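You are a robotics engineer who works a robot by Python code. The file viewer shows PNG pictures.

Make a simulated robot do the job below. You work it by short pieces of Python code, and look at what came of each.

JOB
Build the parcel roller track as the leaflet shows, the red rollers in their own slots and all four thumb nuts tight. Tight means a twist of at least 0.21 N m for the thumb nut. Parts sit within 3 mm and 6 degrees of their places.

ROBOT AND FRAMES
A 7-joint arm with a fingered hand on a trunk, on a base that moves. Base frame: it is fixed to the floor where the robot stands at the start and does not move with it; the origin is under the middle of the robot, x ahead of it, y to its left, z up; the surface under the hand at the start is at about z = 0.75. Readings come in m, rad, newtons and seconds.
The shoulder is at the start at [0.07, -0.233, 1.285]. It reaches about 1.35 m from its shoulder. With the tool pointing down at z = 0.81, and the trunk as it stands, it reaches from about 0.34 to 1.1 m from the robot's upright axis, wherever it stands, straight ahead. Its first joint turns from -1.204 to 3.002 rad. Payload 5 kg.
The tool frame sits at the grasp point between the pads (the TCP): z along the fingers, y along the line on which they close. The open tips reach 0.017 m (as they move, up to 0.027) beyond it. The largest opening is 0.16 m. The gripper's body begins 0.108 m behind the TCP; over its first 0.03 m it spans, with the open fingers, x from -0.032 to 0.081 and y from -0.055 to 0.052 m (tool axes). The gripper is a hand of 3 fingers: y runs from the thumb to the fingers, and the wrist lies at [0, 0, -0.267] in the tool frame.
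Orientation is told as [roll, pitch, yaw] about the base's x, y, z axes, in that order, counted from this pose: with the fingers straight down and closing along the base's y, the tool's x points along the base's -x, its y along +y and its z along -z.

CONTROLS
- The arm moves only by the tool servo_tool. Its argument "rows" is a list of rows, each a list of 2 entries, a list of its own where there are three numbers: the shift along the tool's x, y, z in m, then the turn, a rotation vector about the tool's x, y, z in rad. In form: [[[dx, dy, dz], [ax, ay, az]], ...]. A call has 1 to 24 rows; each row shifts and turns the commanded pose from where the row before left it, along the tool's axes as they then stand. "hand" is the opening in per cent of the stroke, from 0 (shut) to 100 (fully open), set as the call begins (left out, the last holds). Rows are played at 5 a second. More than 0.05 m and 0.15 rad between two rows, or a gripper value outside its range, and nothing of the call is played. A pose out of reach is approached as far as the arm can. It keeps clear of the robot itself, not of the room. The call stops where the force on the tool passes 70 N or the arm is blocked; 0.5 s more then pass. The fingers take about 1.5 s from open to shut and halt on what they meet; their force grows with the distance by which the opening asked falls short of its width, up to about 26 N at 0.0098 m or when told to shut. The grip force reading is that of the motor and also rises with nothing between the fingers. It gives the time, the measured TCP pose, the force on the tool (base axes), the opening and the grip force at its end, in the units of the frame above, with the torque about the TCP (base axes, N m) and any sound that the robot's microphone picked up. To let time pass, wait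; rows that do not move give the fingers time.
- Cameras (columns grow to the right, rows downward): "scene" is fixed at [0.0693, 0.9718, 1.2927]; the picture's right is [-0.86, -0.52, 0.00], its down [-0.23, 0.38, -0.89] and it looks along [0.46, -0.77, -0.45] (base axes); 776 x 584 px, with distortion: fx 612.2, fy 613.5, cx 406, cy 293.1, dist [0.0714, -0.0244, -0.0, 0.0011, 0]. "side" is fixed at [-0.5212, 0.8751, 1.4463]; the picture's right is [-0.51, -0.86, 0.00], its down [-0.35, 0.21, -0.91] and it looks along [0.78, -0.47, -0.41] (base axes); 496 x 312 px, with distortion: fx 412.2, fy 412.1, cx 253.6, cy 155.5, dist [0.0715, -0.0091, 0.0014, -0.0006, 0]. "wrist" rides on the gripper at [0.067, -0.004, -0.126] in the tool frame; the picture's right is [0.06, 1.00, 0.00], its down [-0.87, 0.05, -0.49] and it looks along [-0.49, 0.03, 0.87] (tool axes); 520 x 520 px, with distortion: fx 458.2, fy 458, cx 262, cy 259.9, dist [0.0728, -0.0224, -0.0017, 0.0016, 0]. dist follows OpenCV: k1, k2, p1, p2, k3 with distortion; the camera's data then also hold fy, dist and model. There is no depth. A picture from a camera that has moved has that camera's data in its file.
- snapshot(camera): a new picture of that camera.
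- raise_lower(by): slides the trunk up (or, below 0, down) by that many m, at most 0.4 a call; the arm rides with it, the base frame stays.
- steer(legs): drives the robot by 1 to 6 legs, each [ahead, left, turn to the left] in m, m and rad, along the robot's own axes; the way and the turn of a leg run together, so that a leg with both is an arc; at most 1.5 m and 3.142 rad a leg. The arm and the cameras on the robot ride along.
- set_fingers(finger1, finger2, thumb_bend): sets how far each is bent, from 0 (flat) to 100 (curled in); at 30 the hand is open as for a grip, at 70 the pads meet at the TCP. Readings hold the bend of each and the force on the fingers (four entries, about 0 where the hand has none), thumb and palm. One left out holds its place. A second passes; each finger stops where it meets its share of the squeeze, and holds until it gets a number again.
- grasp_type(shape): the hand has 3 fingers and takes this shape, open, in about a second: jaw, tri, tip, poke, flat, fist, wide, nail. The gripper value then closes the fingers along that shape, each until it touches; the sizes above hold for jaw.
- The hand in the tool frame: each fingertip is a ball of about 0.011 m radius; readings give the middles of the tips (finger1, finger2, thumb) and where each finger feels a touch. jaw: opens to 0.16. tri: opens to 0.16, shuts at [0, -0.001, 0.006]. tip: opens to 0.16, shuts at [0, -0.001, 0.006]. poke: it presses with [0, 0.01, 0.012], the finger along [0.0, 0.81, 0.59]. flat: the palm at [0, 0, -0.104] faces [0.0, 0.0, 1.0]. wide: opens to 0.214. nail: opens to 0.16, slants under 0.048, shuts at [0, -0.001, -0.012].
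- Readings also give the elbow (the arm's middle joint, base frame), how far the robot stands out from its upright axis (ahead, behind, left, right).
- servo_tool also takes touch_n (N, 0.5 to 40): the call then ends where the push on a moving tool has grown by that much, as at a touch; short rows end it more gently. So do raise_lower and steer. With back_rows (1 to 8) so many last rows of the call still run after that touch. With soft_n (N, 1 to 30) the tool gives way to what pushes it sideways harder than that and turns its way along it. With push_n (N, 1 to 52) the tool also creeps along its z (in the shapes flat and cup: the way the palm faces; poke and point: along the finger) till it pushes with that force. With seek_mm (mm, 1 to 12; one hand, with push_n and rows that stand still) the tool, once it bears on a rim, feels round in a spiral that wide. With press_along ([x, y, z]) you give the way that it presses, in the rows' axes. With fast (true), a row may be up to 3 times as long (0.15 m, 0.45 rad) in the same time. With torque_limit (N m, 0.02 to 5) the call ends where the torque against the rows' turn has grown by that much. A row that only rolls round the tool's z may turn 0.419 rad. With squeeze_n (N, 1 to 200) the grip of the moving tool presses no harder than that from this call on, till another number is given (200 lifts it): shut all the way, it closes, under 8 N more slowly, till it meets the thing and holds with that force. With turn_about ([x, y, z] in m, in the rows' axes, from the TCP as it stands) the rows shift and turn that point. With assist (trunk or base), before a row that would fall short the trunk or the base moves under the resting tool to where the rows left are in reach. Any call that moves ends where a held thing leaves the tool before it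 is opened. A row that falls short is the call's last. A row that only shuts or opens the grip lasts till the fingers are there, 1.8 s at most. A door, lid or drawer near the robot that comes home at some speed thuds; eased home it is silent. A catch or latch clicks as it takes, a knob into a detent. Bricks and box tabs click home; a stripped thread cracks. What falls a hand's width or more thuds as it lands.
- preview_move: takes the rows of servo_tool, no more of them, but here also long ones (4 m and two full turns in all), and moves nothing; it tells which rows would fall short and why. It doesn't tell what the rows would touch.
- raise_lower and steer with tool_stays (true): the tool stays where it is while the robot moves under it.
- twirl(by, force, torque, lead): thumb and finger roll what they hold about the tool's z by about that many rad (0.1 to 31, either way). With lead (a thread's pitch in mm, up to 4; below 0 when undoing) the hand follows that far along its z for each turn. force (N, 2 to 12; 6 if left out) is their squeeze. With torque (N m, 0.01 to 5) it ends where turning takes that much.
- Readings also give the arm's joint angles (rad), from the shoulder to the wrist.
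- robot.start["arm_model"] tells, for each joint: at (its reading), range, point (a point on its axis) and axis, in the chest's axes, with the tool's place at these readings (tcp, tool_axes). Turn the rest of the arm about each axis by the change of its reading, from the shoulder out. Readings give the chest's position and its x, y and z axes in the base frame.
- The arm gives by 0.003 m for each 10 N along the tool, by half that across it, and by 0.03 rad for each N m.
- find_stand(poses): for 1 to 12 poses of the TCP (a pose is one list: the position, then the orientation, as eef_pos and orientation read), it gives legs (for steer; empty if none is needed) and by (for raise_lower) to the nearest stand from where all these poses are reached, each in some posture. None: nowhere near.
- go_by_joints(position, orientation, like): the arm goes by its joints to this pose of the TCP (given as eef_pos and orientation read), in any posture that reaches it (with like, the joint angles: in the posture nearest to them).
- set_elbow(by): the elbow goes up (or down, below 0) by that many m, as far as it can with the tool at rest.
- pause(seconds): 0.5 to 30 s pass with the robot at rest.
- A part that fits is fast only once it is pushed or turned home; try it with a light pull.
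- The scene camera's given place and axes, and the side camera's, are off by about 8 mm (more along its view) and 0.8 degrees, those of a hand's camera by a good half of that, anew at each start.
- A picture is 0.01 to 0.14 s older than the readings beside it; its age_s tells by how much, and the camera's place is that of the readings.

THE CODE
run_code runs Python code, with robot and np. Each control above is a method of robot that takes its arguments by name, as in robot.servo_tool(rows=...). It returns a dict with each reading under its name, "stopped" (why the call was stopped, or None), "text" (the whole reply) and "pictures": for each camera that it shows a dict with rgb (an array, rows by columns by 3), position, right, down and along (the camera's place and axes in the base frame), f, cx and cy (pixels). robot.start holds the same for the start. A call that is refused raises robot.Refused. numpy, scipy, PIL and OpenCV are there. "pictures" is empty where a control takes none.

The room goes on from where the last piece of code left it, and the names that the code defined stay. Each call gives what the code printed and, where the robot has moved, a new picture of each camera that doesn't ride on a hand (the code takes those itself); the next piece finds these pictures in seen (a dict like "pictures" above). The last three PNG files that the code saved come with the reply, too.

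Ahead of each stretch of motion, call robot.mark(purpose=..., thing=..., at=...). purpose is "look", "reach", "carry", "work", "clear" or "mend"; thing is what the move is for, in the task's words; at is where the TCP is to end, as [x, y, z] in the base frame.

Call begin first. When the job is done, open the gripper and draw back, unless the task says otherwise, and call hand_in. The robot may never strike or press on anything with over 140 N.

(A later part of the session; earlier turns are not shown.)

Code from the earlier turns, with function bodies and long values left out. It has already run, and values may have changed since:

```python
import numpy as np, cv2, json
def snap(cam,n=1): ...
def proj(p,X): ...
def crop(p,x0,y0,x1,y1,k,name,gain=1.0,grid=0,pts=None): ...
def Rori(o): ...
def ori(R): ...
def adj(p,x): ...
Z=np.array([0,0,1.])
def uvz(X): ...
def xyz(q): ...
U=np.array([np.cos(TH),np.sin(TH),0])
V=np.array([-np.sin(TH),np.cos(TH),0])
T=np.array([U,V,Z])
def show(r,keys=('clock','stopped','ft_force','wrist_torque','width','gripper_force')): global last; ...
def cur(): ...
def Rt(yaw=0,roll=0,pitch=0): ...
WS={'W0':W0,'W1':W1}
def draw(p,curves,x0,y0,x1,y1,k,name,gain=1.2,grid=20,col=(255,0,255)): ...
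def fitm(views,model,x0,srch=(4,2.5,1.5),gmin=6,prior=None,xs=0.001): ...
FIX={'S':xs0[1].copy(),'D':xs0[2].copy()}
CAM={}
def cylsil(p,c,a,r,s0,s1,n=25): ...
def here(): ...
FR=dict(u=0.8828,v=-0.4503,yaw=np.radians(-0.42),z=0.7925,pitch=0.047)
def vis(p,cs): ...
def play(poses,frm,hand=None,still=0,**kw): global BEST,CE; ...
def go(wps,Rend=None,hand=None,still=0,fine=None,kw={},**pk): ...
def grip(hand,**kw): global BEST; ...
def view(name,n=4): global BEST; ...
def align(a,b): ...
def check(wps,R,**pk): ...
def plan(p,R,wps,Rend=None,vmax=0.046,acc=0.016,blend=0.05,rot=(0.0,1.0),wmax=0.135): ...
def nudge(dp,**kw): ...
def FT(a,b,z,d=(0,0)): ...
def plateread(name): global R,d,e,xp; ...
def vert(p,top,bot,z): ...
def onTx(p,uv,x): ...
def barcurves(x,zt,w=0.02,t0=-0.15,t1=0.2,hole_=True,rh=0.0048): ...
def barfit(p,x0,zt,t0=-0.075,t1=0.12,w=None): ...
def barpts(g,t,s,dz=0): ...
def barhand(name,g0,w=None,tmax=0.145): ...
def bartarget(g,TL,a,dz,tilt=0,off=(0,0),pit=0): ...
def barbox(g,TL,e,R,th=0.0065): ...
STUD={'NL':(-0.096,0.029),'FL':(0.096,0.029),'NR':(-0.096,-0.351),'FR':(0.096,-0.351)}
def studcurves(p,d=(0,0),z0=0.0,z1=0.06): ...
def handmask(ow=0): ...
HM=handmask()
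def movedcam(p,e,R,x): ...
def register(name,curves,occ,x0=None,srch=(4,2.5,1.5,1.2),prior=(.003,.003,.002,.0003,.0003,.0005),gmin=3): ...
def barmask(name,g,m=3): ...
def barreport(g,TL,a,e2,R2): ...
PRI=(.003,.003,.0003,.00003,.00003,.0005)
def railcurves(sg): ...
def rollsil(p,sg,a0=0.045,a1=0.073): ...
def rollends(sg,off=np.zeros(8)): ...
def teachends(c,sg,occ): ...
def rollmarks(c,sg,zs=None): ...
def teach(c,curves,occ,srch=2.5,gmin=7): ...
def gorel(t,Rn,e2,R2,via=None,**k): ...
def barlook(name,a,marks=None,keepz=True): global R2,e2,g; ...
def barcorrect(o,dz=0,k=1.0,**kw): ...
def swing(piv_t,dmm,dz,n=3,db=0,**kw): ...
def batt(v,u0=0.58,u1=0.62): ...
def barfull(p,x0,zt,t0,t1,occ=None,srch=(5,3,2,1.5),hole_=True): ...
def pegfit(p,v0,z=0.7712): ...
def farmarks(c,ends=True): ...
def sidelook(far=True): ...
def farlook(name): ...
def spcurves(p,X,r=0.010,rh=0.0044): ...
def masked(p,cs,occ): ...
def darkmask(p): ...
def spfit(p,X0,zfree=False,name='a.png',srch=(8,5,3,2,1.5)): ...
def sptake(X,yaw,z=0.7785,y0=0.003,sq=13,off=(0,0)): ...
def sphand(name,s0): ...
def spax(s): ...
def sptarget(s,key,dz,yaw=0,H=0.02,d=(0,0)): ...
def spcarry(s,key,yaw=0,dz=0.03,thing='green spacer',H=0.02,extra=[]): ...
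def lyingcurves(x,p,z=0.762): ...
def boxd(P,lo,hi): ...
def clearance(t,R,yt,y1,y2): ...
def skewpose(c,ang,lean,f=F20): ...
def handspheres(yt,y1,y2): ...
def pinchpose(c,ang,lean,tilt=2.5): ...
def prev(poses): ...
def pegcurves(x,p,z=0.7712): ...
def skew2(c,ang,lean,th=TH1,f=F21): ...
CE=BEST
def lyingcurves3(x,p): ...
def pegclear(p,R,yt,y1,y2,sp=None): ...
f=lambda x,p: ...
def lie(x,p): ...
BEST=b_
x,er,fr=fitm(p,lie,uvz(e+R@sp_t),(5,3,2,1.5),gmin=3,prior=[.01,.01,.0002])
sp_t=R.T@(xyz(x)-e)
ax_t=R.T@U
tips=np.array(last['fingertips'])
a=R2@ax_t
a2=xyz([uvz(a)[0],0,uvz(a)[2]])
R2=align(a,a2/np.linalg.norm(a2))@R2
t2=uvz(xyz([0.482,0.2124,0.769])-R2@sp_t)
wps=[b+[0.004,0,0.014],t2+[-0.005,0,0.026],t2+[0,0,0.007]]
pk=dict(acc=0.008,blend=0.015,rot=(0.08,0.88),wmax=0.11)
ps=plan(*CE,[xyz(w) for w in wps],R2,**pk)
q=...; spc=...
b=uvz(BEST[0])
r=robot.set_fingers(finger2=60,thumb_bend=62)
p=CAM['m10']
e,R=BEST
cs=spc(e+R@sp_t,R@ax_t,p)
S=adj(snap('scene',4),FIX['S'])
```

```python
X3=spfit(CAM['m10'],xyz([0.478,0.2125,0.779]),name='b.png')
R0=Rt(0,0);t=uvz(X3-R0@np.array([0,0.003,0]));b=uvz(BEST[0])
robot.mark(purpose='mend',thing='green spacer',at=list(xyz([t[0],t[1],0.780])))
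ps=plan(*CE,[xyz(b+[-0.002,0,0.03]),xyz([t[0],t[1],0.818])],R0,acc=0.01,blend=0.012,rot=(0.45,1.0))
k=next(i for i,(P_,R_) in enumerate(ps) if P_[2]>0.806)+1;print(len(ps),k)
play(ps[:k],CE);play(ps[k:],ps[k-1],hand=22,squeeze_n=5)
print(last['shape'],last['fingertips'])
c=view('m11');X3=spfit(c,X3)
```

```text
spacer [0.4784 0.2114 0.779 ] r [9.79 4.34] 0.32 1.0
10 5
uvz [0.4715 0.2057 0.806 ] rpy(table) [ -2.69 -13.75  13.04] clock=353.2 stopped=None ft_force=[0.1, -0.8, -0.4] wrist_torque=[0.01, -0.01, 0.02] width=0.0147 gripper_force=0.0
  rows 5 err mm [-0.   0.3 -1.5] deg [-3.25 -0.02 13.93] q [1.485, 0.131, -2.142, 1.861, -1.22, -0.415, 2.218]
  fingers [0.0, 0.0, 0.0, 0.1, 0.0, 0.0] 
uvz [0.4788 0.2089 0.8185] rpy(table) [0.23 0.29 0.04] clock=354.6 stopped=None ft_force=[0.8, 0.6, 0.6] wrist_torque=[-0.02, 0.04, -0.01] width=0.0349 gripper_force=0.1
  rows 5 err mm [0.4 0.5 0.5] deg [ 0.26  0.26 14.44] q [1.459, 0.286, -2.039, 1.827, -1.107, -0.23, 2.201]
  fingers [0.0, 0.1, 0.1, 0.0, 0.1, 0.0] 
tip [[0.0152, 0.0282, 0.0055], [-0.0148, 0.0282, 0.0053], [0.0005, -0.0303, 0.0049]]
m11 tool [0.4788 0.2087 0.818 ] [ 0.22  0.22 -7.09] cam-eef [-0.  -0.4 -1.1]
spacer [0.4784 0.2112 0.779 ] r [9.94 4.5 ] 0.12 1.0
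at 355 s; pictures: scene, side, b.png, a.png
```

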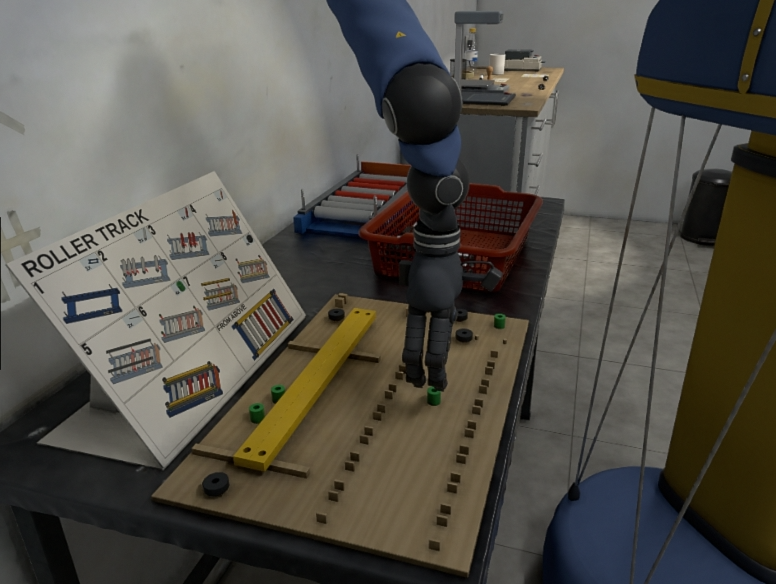

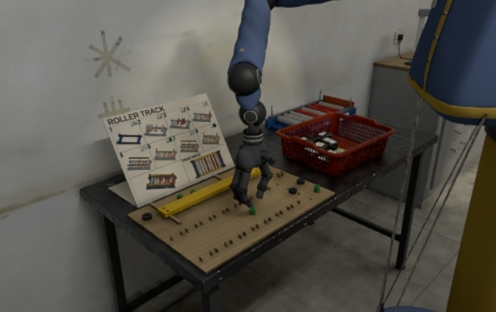

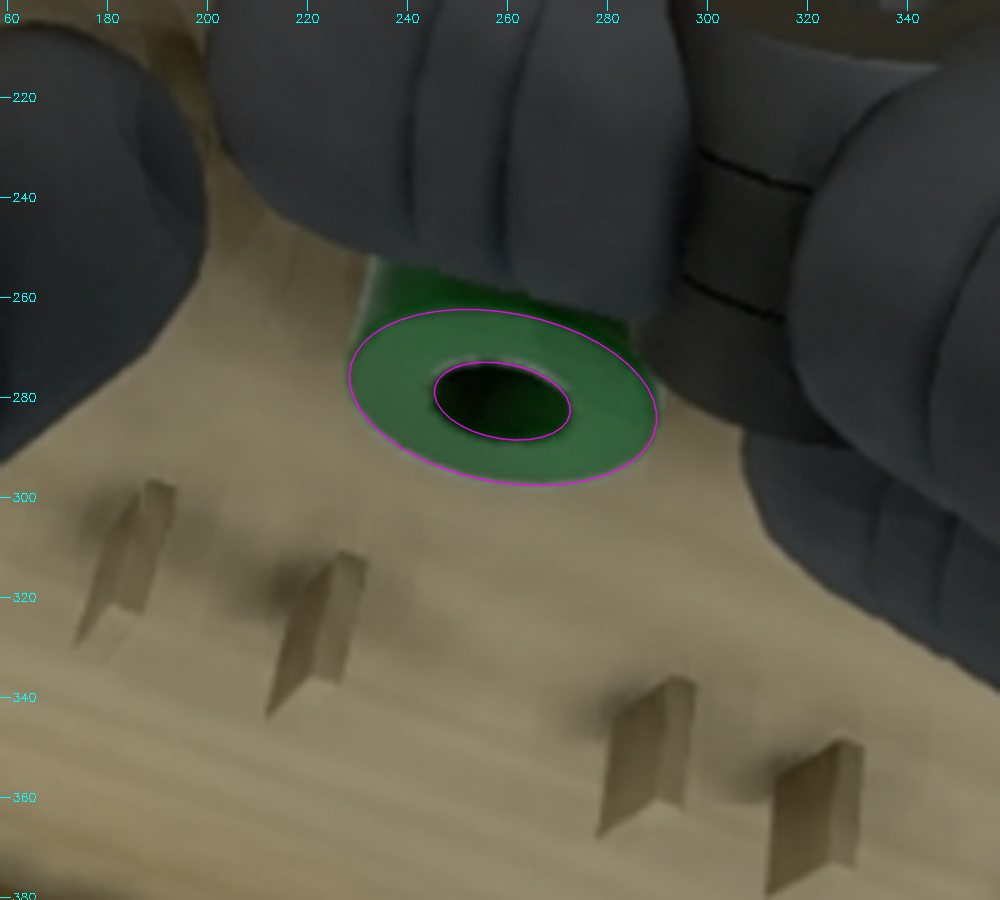

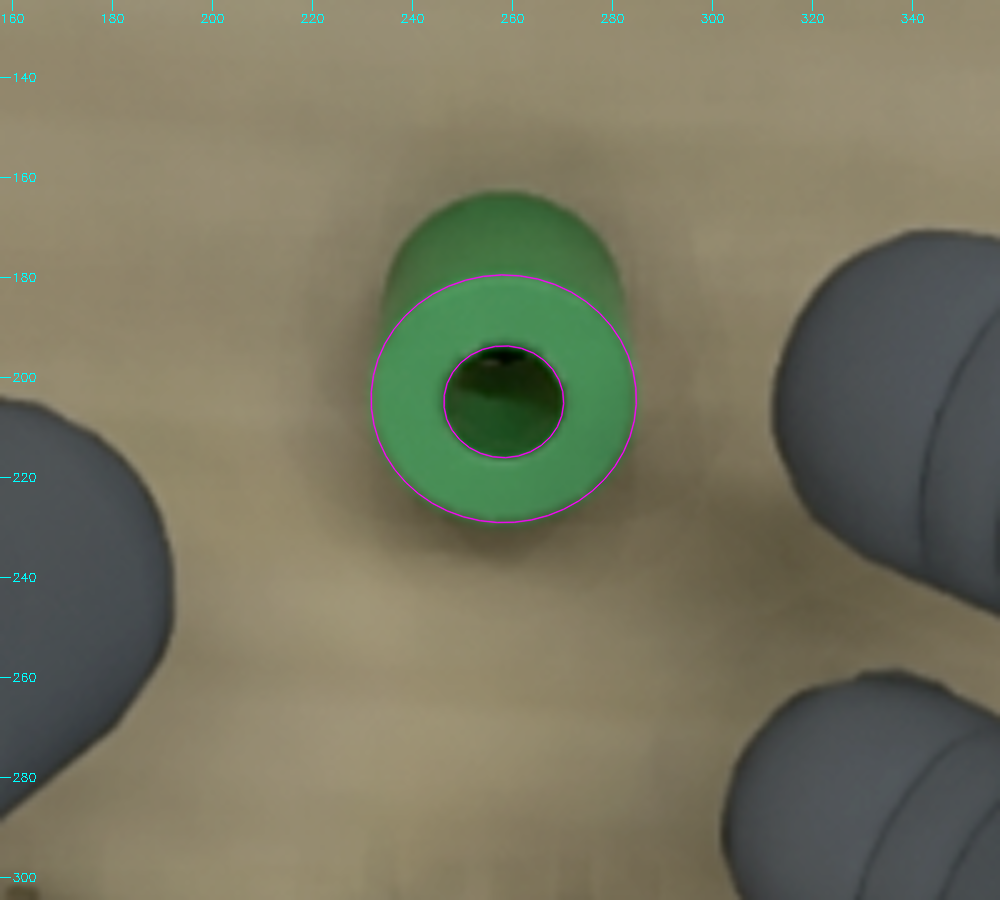

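```python
import types,dis
G=globals();used={}
for n_,o_ in list(G.items()):
    if isinstance(o_,types.FunctionType) and o_.__globals__ is G:
        st=[o_.__code__]
        while st:
            co=st.pop();st+=[k_ for k_ in co.co_consts if isinstance(k_,types.CodeType)]
            for ins in dis.get_instructions(co):
                if ins.opname=='LOAD_GLOBAL' and ins.argval in G and not callable(G[ins.argval]) and not isinstance(G[ins.argval],types.ModuleType): used.setdefault(ins.argval,set()).add(n_)
print({k_:sorted(v_)[:4] for k_,v_ in used.items()})
```

```text
{'robot': ['carry', 'check', 'leave_and_reach', 'letdown'], 'R0': ['Rori', 'ori'], 'W0': ['BA', 'res'], 'S0': ['BA', 'res'], 'D0': ['BA', 'res'], 'names': ['res'], 'OBS': ['res'], 'T': ['BA', 'Rt', '_view', 'play'], 'PT': ['fk'], 'AX': ['fk'], 'Q0': ['fk'], 'TCP0': ['fk'], 'RT0': ['fk'], 'RG': ['ik'], 'TH': ['Ry', 'evalstand'], 'Z': ['axdir', 'barcorrect', 'endarc', 'evalstand'], 'S0c': ['two'], 'D0c': ['two'], 'LOG': ['show'], 'last': ['cur', 'letdown', 'lower', 'place'], 'CE': ['check', 'go', 'grip', 'play'], 'BEST': ['above', 'barcorrect', 'carry', 'deeper'], 'WS': ['BA', 'above', 'barhand', 'barlook'], 'U': ['axdir', 'circ', 'f', 'lie'], 'V': ['axdir', 'circ', 'spc'], 'MR0': ['camfrom', 'toolfromcam'], 'MP0': ['camfrom', 'toolfromcam'], 'PTS': ['BA'], 'FE': ['BA'], 'MNT': ['BA', '_view', 'inhand', 'inhand2'], 'FIX': ['BA', 'sidelook'], 'DP': ['BA'], 'CAM': ['BA', '_view', 'barhand', 'barmask'], 'LEVEL': ['BA'], 'EXTRA': ['BA'], 'TIPOBS': ['BA'], 'FR': ['F2T', 'T2F', 'above', 'bartarget'], 'SEAT': ['above', 'farmarks', 'rollends', 'rollmarks'], 'ZR': ['play'], 'RV': ['leave_and_reach', 'rolltray', 'toroller'], 'c0': ['mS', 'onx'], 'cm': ['pushpose'], 'am_': ['pushpose'], 'bm_': ['pushpose'], 'Rp':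 ['pushpose'], 'thumb': ['pushpose'], 'GB': ['plateread', 'platetarget', 'stoppose'], 'e': ['mplate', 'onTx', 'plateread'], 'R': ['mplate', 'onTx', 'plateread'], 'd': ['plateread'], 'xp': ['plateread'], 'WB': ['barbox', 'barfit', 'barfull', 'barhand'], 'STUD': ['sptarget', 'studcurves'], 'TH_': ['barreport'], 'ROFF': ['farmarks', 'rollmarks'], 'g': ['barcorrect', 'barlook', 'sidelook', 'swing'], 'MARK': ['barlook'], 'HM': ['barfull', 'barlook'], 'PRI': ['barlook'], 'TL': ['barcorrect', 'barlook', 'sidelook', 'swing'], 'e2': ['barlook', 'sidelook'], 'R2': ['barlook', 'sidelook'], 'TEDGE': ['farmarks'], 'ROK': ['farmarks'], 'TH0': ['pinchpose', 'skewpose'], 'F20': ['pinchpose'], 'S': ['lyingcurves3'], 'PEGV': ['pegclear']}
at 355 s; pictures: none, as the robot has not moved
```

```python
R0=np.diag([-1.,1,-1]);print(np.degrees(ori(T@Rori(last['orientation']))))
CE=cur();c=view('m11');X3=spfit(c,X3)
assert abs(np.degrees(ori(T@BEST[1]))[2])<1
robot.mark(purpose='reach',thing='green spacer',at=list(X3+0.001*Z))
sptake(X3,0,z=0.7800)
c=view('m12');X3b=spfit(c,X3,name='b.png');e,R=BEST;print('in tool',np.round(1000*R.T@(X3b-e),1))
```

```text
[0.2292 0.2865 0.0385]
m11 tool [0.4788 0.2087 0.818 ] [0.25 0.19 0.11] cam-eef [-0.  -0.4 -1.1]
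spacer [0.4787 0.2112 0.779 ] r [9.96 4.49] 0.11 1.0
uvz [0.4801 0.2067 0.778 ] rpy(table) [0.17 0.17 0.1 ] clock=356.2 stopped=None ft_force=[0.5, -0.9, -0.5] wrist_torque=[-0.02, -0.01, -0.03] width=0.0349 gripper_force=0.1
  rows 5 err mm [ 1.4 -1.5 -2. ] deg [0.17 0.17 0.1 ] q [1.412, 0.274, -2.063, 1.775, -1.07, -0.26, 2.162]
  fingers [0.0, 0.0, 0.0, 0.0, 0.0, 0.0] 
m12 tool [0.4787 0.2068 0.7787] [0.18 0.18 0.05] cam-eef [-2.7  0.1  1.3]
spacer [0.4778 0.2104 0.779 ] r [9.92 4.46] 0.12 1.0
in tool [ 0.9  3.6 -0.3]
at 356 s; pictures: scene, side, a.png, b.png
```

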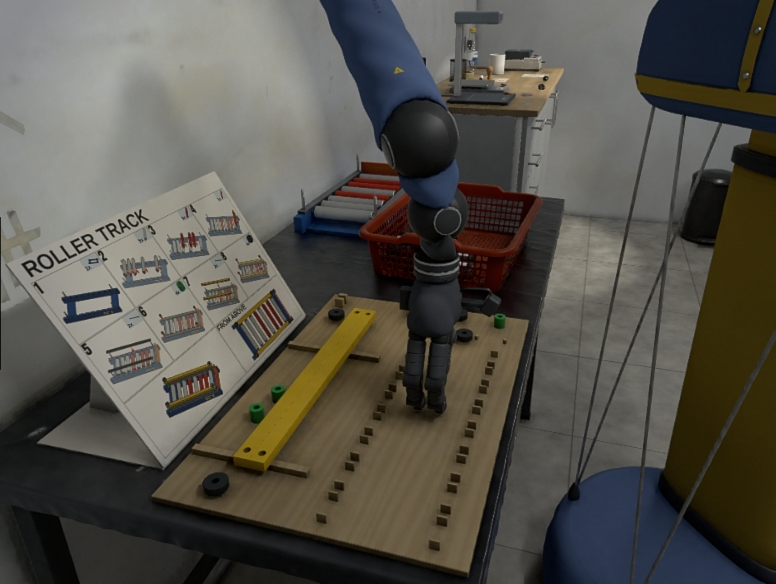

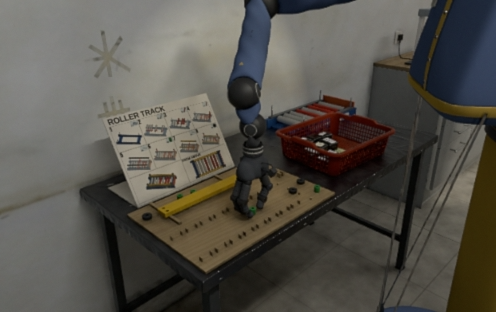

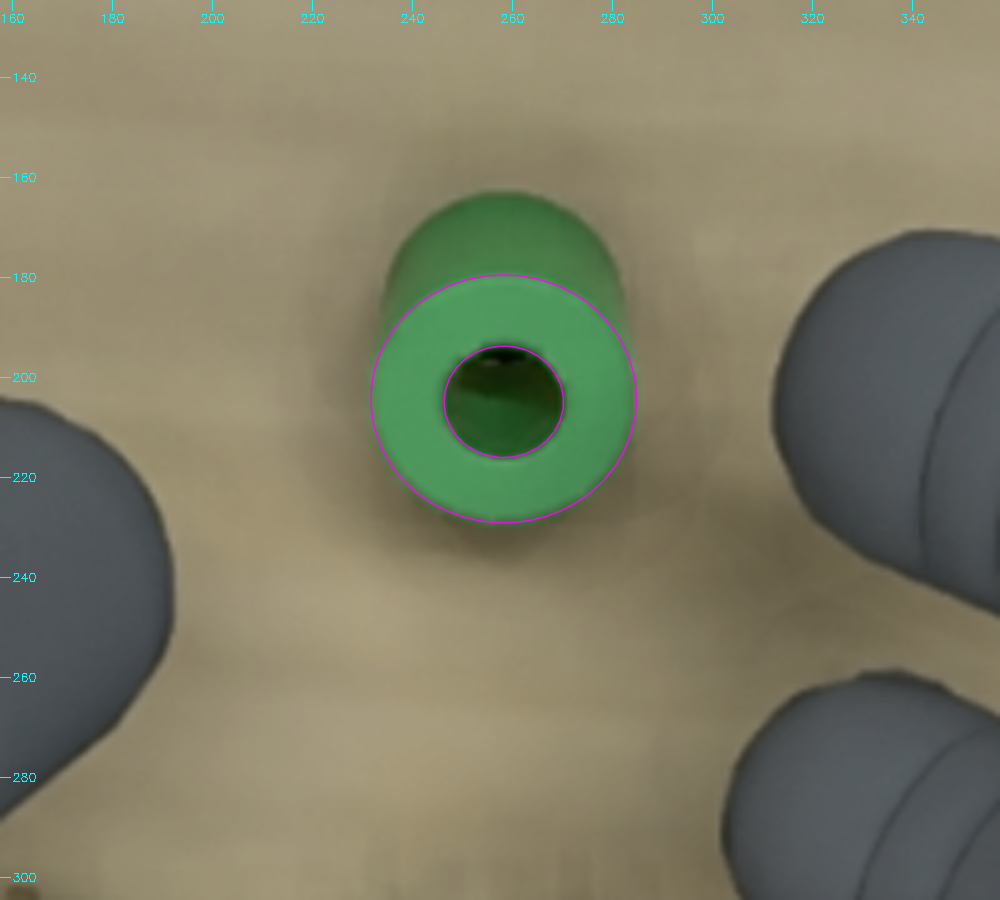

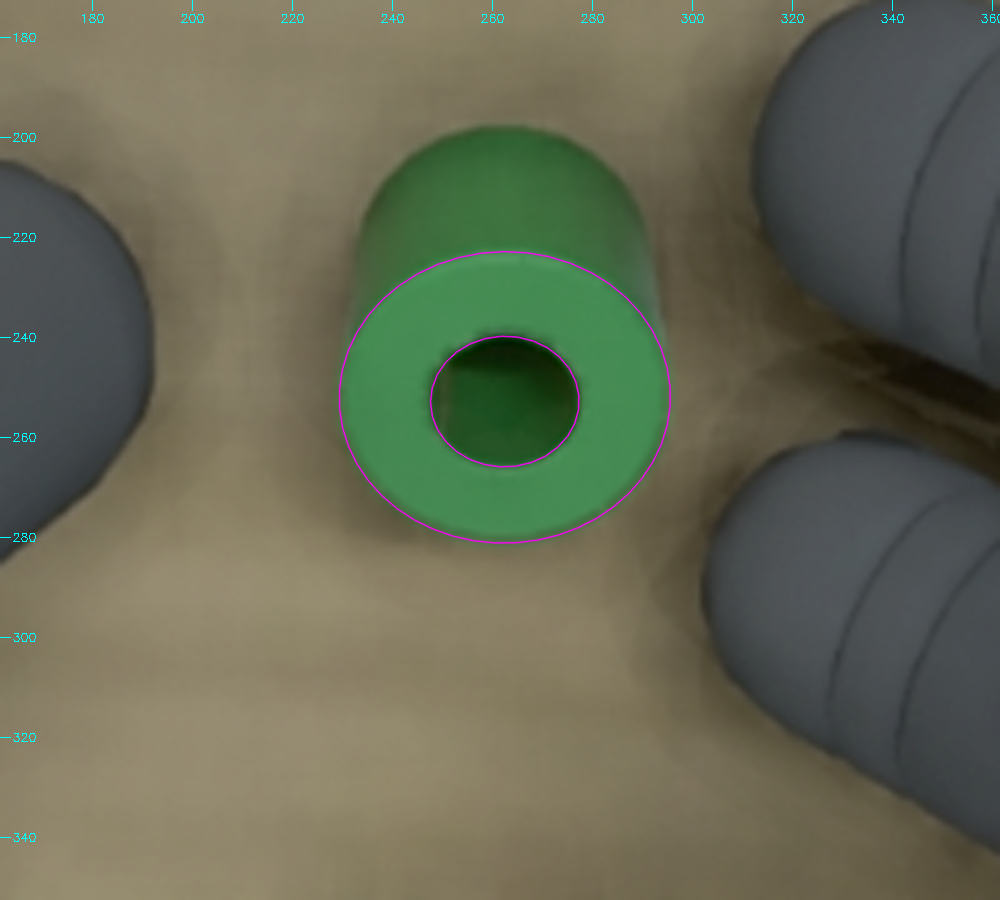

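```python
grip(0,squeeze_n=5);print(last['touch'])
c=view('m13');s3,cs=sphand('m13',[0.0005,0.003,-0.0003,0,0]);draw(c,cs,170,160,370,340,5,'a.png',1.3)
robot.mark(purpose='carry',thing='green spacer',at=list(FT(*STUD['NL'],0.03,(0,0))))
go([uvz(BEST[0])+[0,0,0.014]],None,fine=True,acc=0.008)
print(last['touch'],last['fingertips'])
c=view('m14');s3b,cs=sphand('m14',s3);draw(c,cs,170,160,370,340,5,'b.png',1.3)
```

```text
uvz [0.4798 0.2064 0.7778] rpy(table) [0.17 0.17 0.1 ] clock=357.7 stopped=None ft_force=[-0.5, 0.2, -1.0] wrist_torque=[0.03, 0.0, 0.04] width=0.0074 gripper_force=5.5
  fingers [1.9, 2.2, 0.0, 0.0, 4.4, 0.0] 
  tips [[0.0147, 0.0157, 0.0056], [-0.0151, 0.0156, 0.0062], [0.0005, -0.0143, 0.0051]]
[[0.0075, 0.0089, 0.0061], [-0.0092, 0.0089, 0.0057], [0.0011, -0.0041, 0.0046]]
m13 tool [0.4784 0.2064 0.7784] [0.18 0.18 0.04] cam-eef [-2.8  0.1  1.3]
spacer in tool mm [-0.12  4.78 -0.36] tilt [-0.5 -1.3] 0.11 1.0
uvz [0.4788 0.2068 0.7937] rpy(table) [-0.17  0.17  0.04] clock=358.8 stopped=None ft_force=[-0.2, -0.3, -0.3] wrist_torque=[-0.04, 0.01, -0.03] width=0.0062 gripper_force=4.6
  rows 3 err mm [0.4 0.4 1.3] deg [-0.35 -0.01 -0.  ] q [1.442, 0.271, -2.063, 1.796, -1.084, -0.237, 2.187]
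  fingers [2.5, 2.7, 0.1, 0.0, 5.5, 0.1] 
[[0.0092, 0.0088, 0.0055], [-0.0093, 0.009, 0.0062], [0.0006, -0.0041, 0.0052]] [[0.015, 0.0143, 0.0072], [-0.0149, 0.0152, 0.0056], [0.0005, -0.0143, 0.0051]]
m14 tool [0.4776 0.2073 0.7938] [-0.17  0.11  0.03] cam-eef [-2.4  0.9  0.2]
spacer in tool mm [ 0.05  4.9  -0.21] tilt [-2.3 -1.9] 0.09 1.0
at 359 s; pictures: scene, side, a.png, b.png
```

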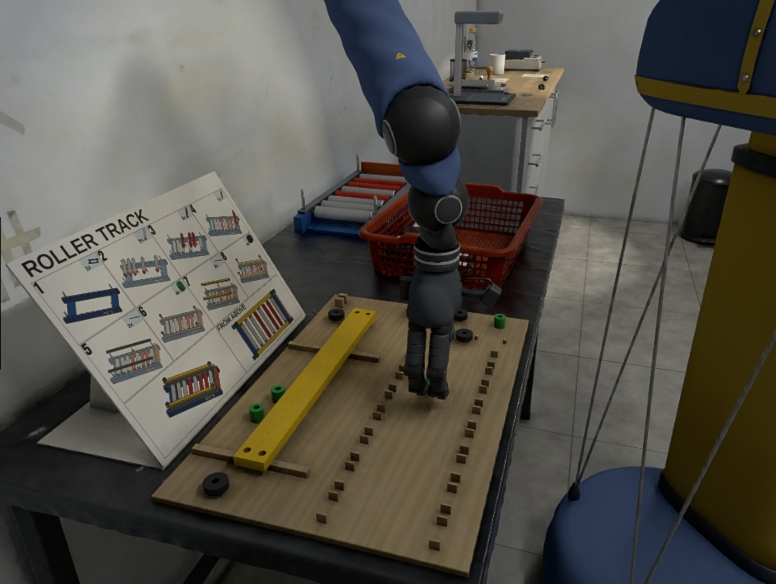

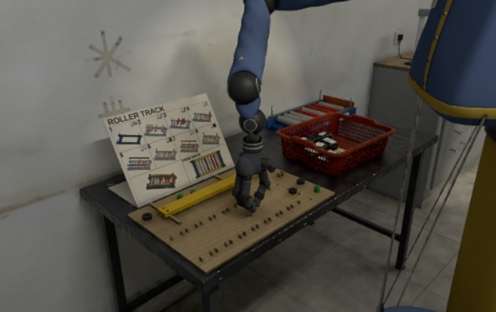

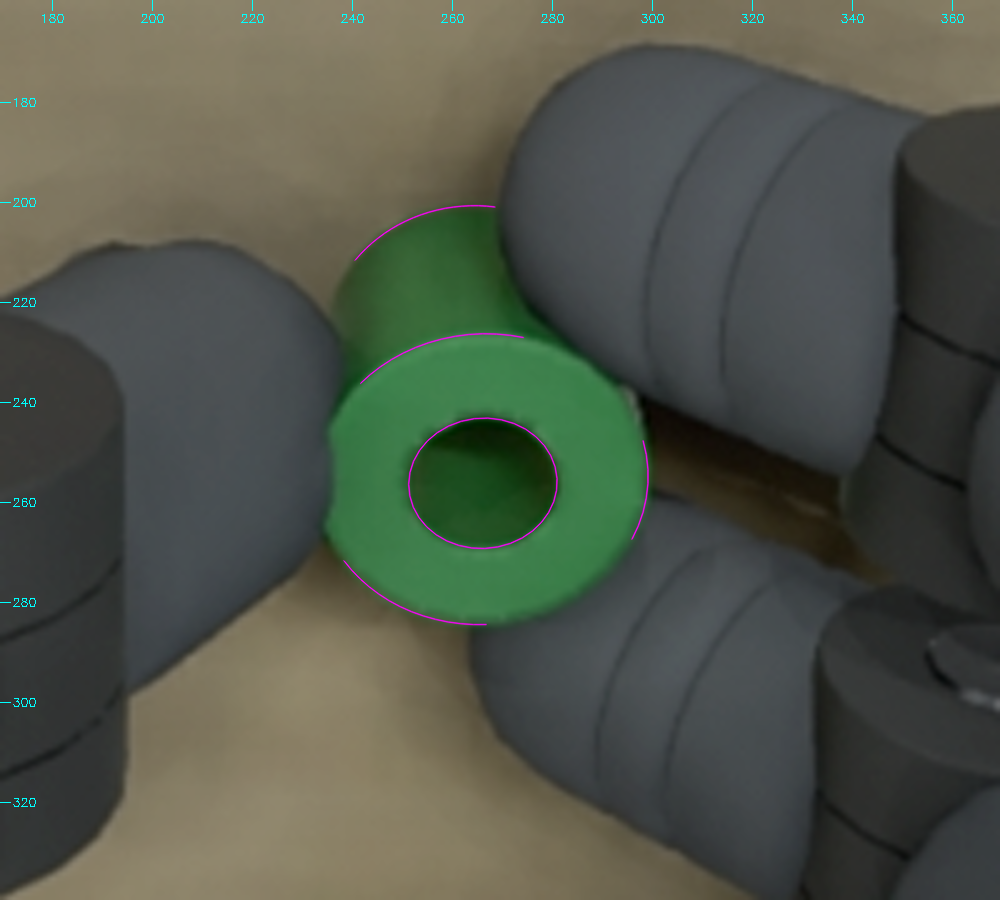

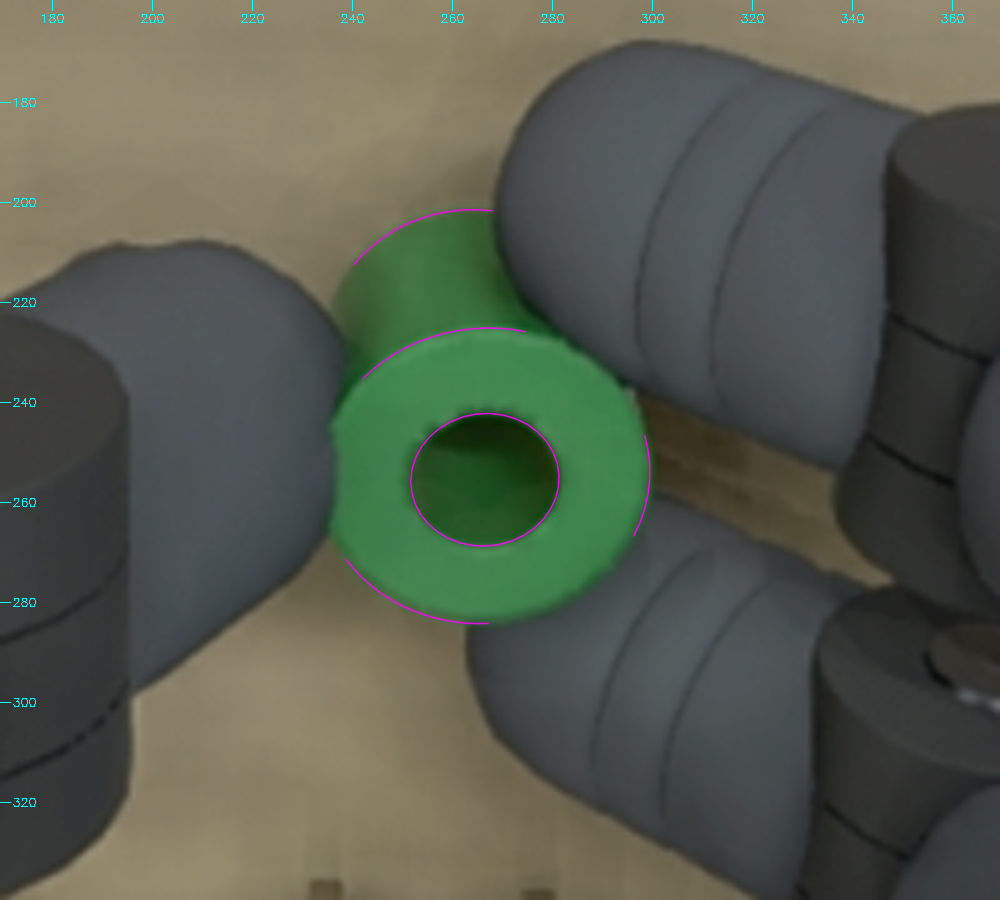

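```python
b_=BEST;play([],CE,None,15,squeeze_n=3.5);BEST=b_
print(last['touch'],last['fingertips'])
c=view('m15');s3c,cs=sphand('m15',s3b);draw(c,cs,170,160,370,340,5,'b.png',1.3)
```

```text
uvz [0.4788 0.2066 0.7935] rpy(table) [-0.17  0.17  0.04] clock=361.9 stopped=None ft_force=[-0.3, -0.3, -0.2] wrist_torque=[0.02, -0.04, -0.02] width=0.0057 gripper_force=3.4
  fingers [2.1, 2.2, 0.0, 0.1, 4.3, 0.1] 
[[0.0093, 0.009, 0.0061], [-0.0095, 0.0091, 0.0059], [-0.0002, -0.0045, 0.0052]] [[0.015, 0.0147, 0.0059], [-0.0149, 0.0152, 0.0066], [-0.0006, -0.015, 0.0057]]
m15 tool [0.4777 0.2071 0.7937] [-0.18  0.11  0.02] cam-eef [-2.3  0.9  0.3]
spacer in tool mm [-0.23  4.35  0.06] tilt [-0.5  0.1] 0.12 1.0
at 362 s; pictures: scene, side, b.png
```

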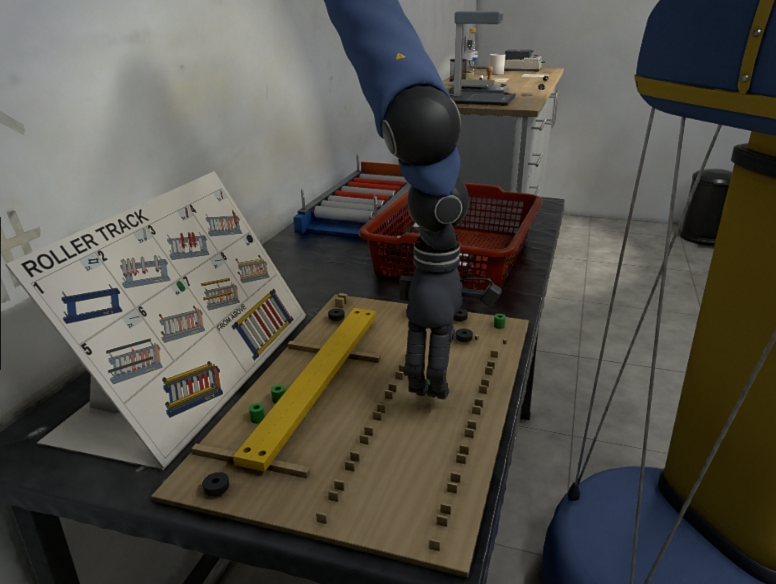

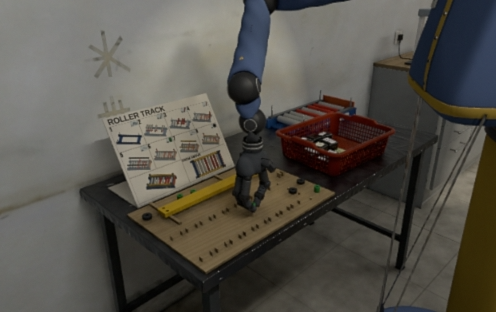

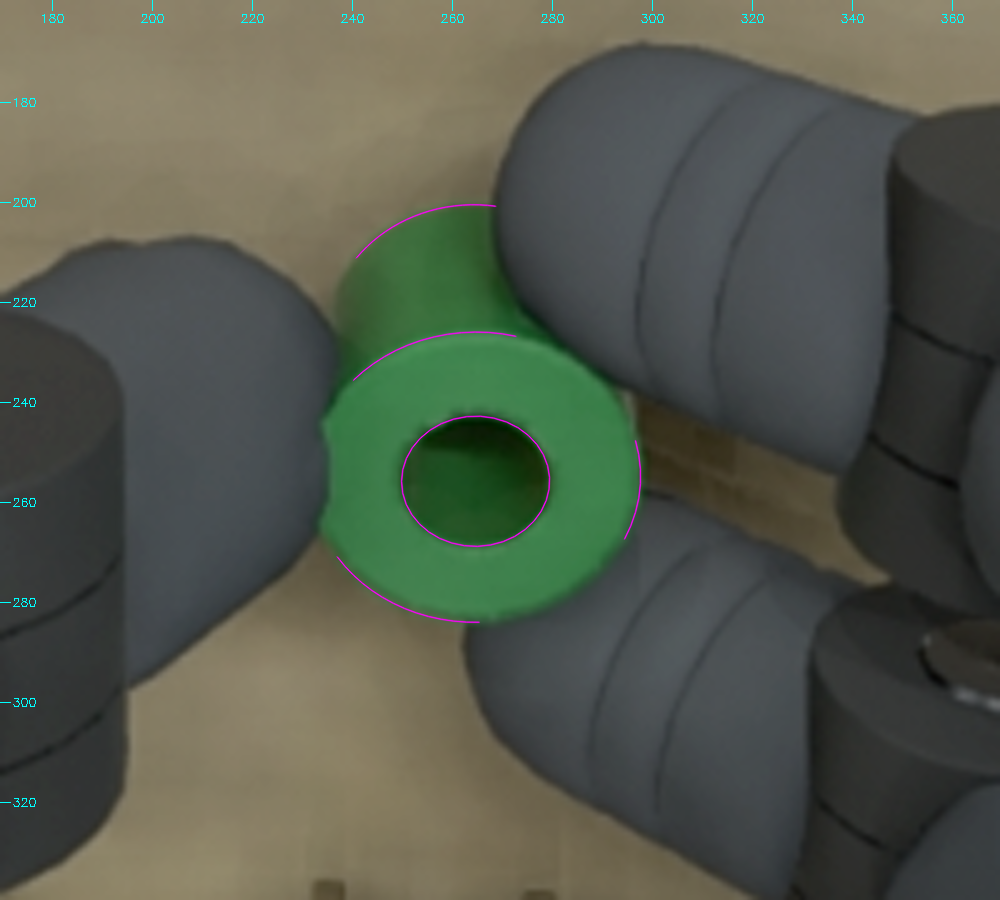

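```python
print({k_:uvz(FT(*v_,0.06,(0,0))) for k_,v_ in STUD.items()})
print(FR,PRI)
s=s3c.copy();s[3:]*=0.5
spcarry(s,'NL',0,0.032)
print(last['touch'],last['fingertips'])
c=view('n0');s,cs=sphand('n0',s)
draw(c,cs+vis(c,studcurves(c)),0,0,520,520,2,'a.png',1.3)
```

```text
{'NL': array([ 0.7854, -0.4215,  0.8545]), 'FL': array([ 0.9774, -0.4231,  0.8545]), 'NR': array([ 0.7823, -0.8015,  0.8545]), 'FR': array([ 0.9743, -0.8031,  0.8545])}
{'u': 0.8812, 'v': -0.4513, 'yaw': np.float64(-0.008377580409572781), 'z': 0.7945, 'pitch': 0.046, 'wi': 0.085, 'wo': 0.107, 'wb': 0.099, 'e': 0.0693, 'sw': 0.0063} (0.003, 0.003, 0.0003, 3e-05, 3e-05, 0.0005)
preview: every row is in reach
uvz [ 0.7822 -0.425   0.9076] rpy(table) [-0.17  0.06  0.04] clock=366.9 stopped=None ft_force=[-0.4, 1.3, -0.3] wrist_torque=[0.0, 0.03, -0.02] width=0.0056 gripper_force=3.6
  rows 20 err mm [-3.   0.9  1. ] deg [-0.1  -0.19  0.04] q [1.63, 1.621, -2.039, 2.011, -1.204, -0.182, 1.047]
  fingers [2.6, 2.5, 0.0, 0.0, 3.7, 0.1] 
[[0.0086, 0.0091, 0.0063], [-0.0087, 0.009, 0.0058], [-0.0007, -0.0045, 0.0062]] [[0.015, 0.0147, 0.0059], [-0.0149, 0.0152, 0.0066], [0.0006, -0.0138, 0.0047]]
n0 tool [ 0.7818 -0.4243  0.9069] [-0.23  0.03  0.02] cam-eef [-0.8  1.3 -1.4]
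spacer in tool mm [-0.31  4.96  0.7 ] tilt [-0.2 -1.9] 0.18 1.0
at 367 s; pictures: scene, side, a.png
```

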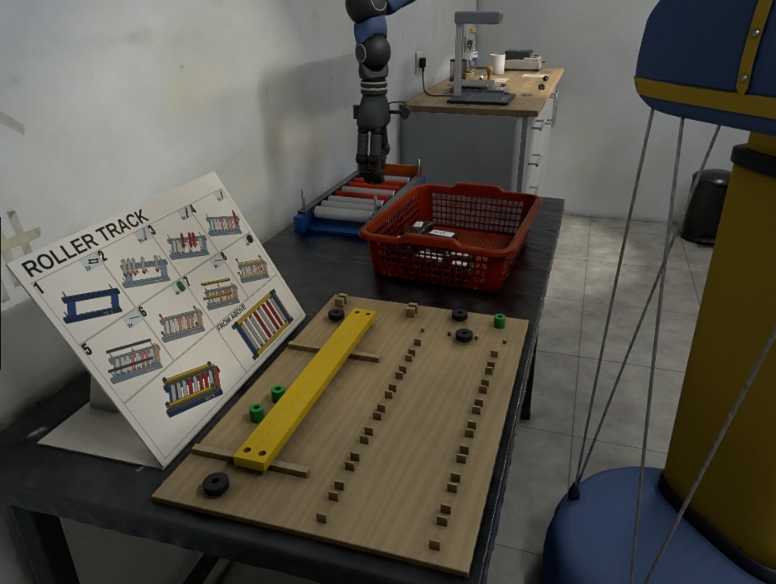

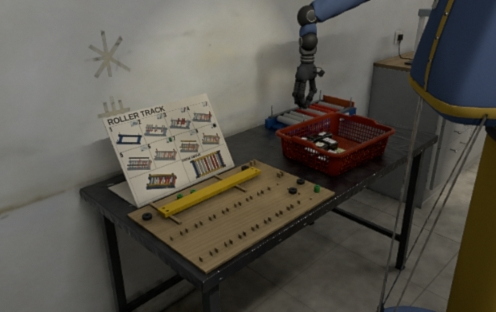

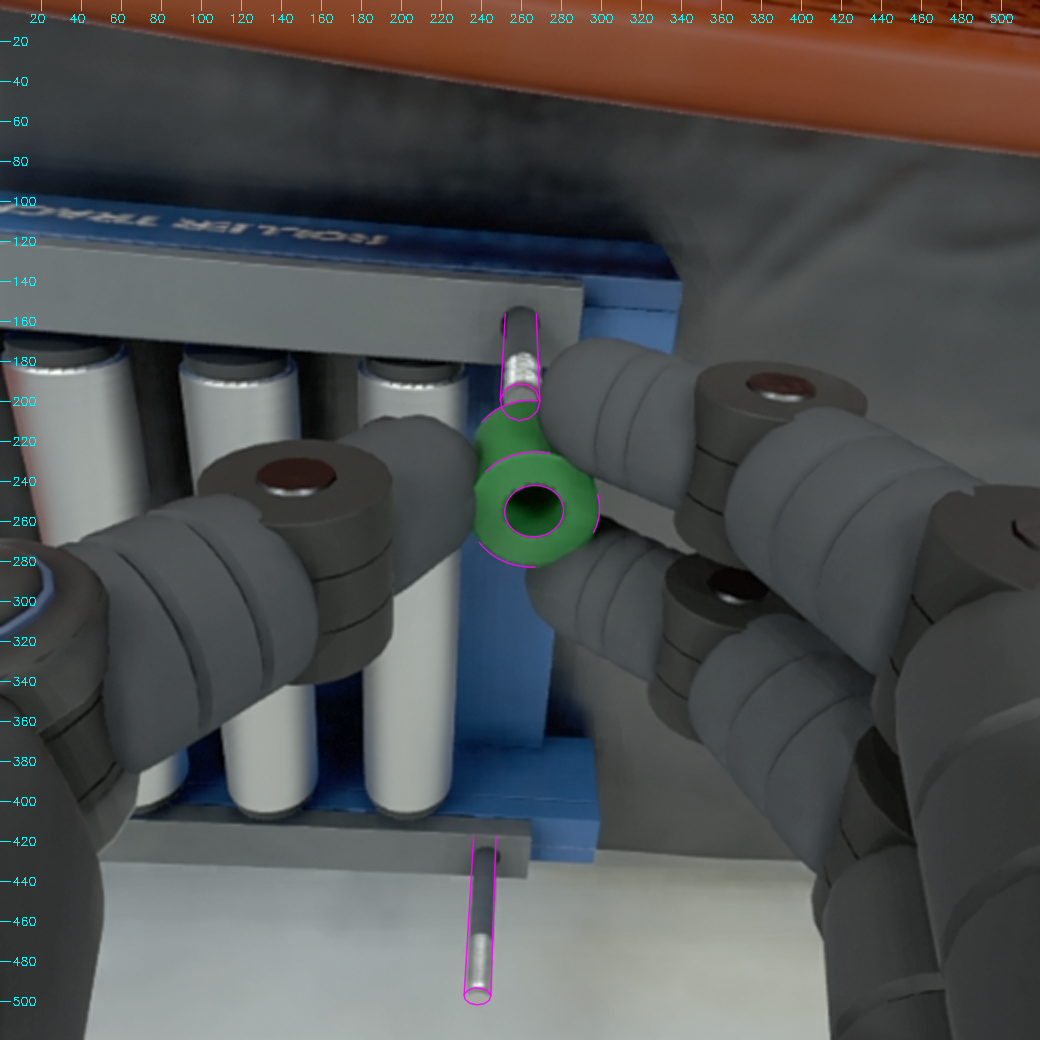

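```python
p=CAM['n0']
crop(p,225,140,300,230,12,'a.png',1.3,10)
draw(p,vis(p,studcurves(p,z0=0.0065))+cs,225,140,300,230,12,'b.png',1.3,10)
draw(p,vis(p,studcurves(p,z0=0.0065)),205,410,280,510,10,'c.png',1.0,10)
```

```text
at 367 s; pictures: a.png, b.png, c.png
```

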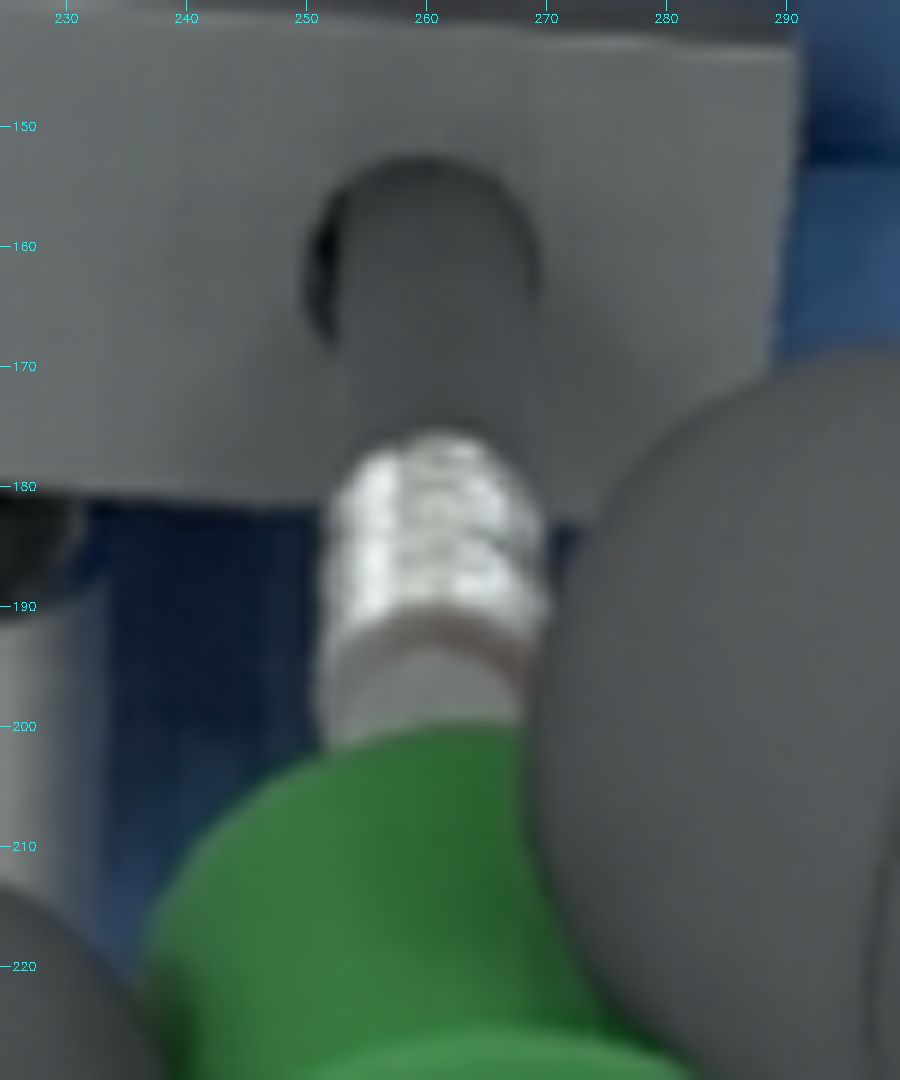

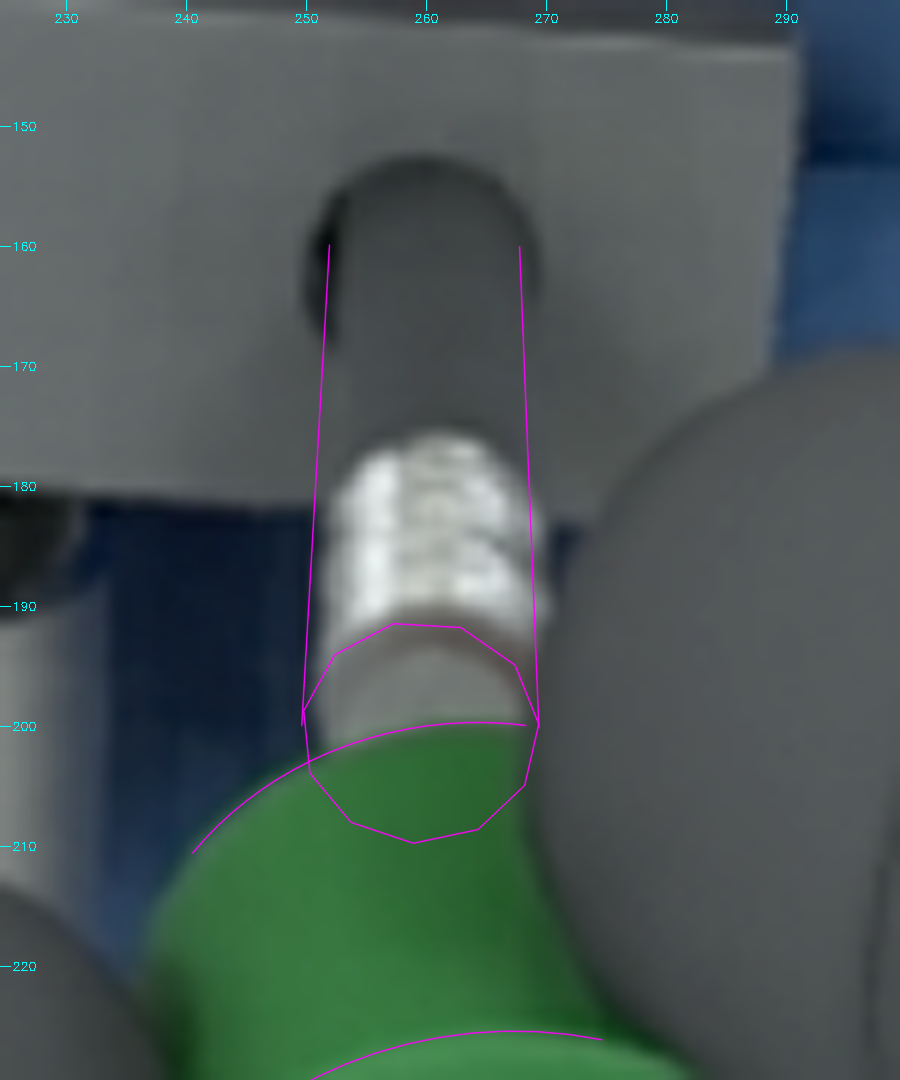

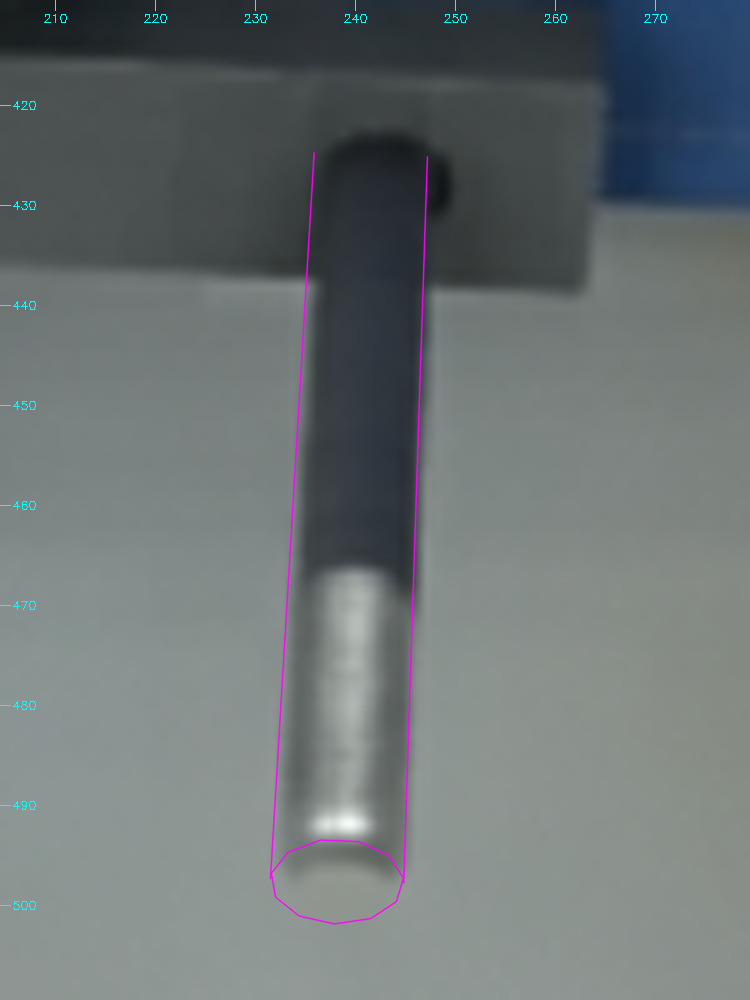

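```python
def narc(p,cen,r,a0=-60,a1=60,n=14):
    dd=p['position']-cen;dd[2]=0;dd/=np.linalg.norm(dd);ss=np.cross(Z,dd);t=np.radians(np.linspace(a0,a1,n))[:,None]
    return cen+r*(dd*np.cos(t)+ss*np.sin(t))
def studmodel(p,key,zt=0.039,ch=0.0008,zb=0.0065,base=False):
    a,b=STUD[key];c=lambda z:FT(a,b,z)
    o=cylsil(p,c(0),Z,0.004,zt+0.002,0.058,12)+[narc(p,c(zt),0.004),narc(p,c(0.06-ch),0.004),narc(p,c(0.06),0.004-ch)]
    if base:o+=cylsil(p,c(0),Z,0.004,zb+0.004,zt-0.002,14)
    return o
e,R=WS['n0']['tool'];p=CAM['n0']
def mm(x,p_):
    sh=xyz(x[:3]);return [k-sh for key in('NL','FL') for k in studmodel(p_,key,x[3],x[4],base=key=='FL')[(0 if key=='NL' else 0):]]
x,er,fr=fitm(p,mm,[0,-0.0005,-0.001,0.039,0.0009],(2.5,1.5,1.2),gmin=4,prior=[.002,.002,.002,.003,.0005]);print(np.round(x*1000,2),er,fr)
draw(p,[proj(p,k) for k in mm(x,p)],225,140,300,230,12,'b.png',1.3,10)
draw(p,[proj(p,k) for k in mm(x,p)],205,410,280,510,10,'c.png',1.0,10)
print(HM.shape,HM.mean())
```

```text
[ 0.4  -0.35 -1.04 41.45  1.04] 0.21136730808770446 1.0
(520, 520) 0.3591974852071006
at 367 s; pictures: b.png, c.png
```

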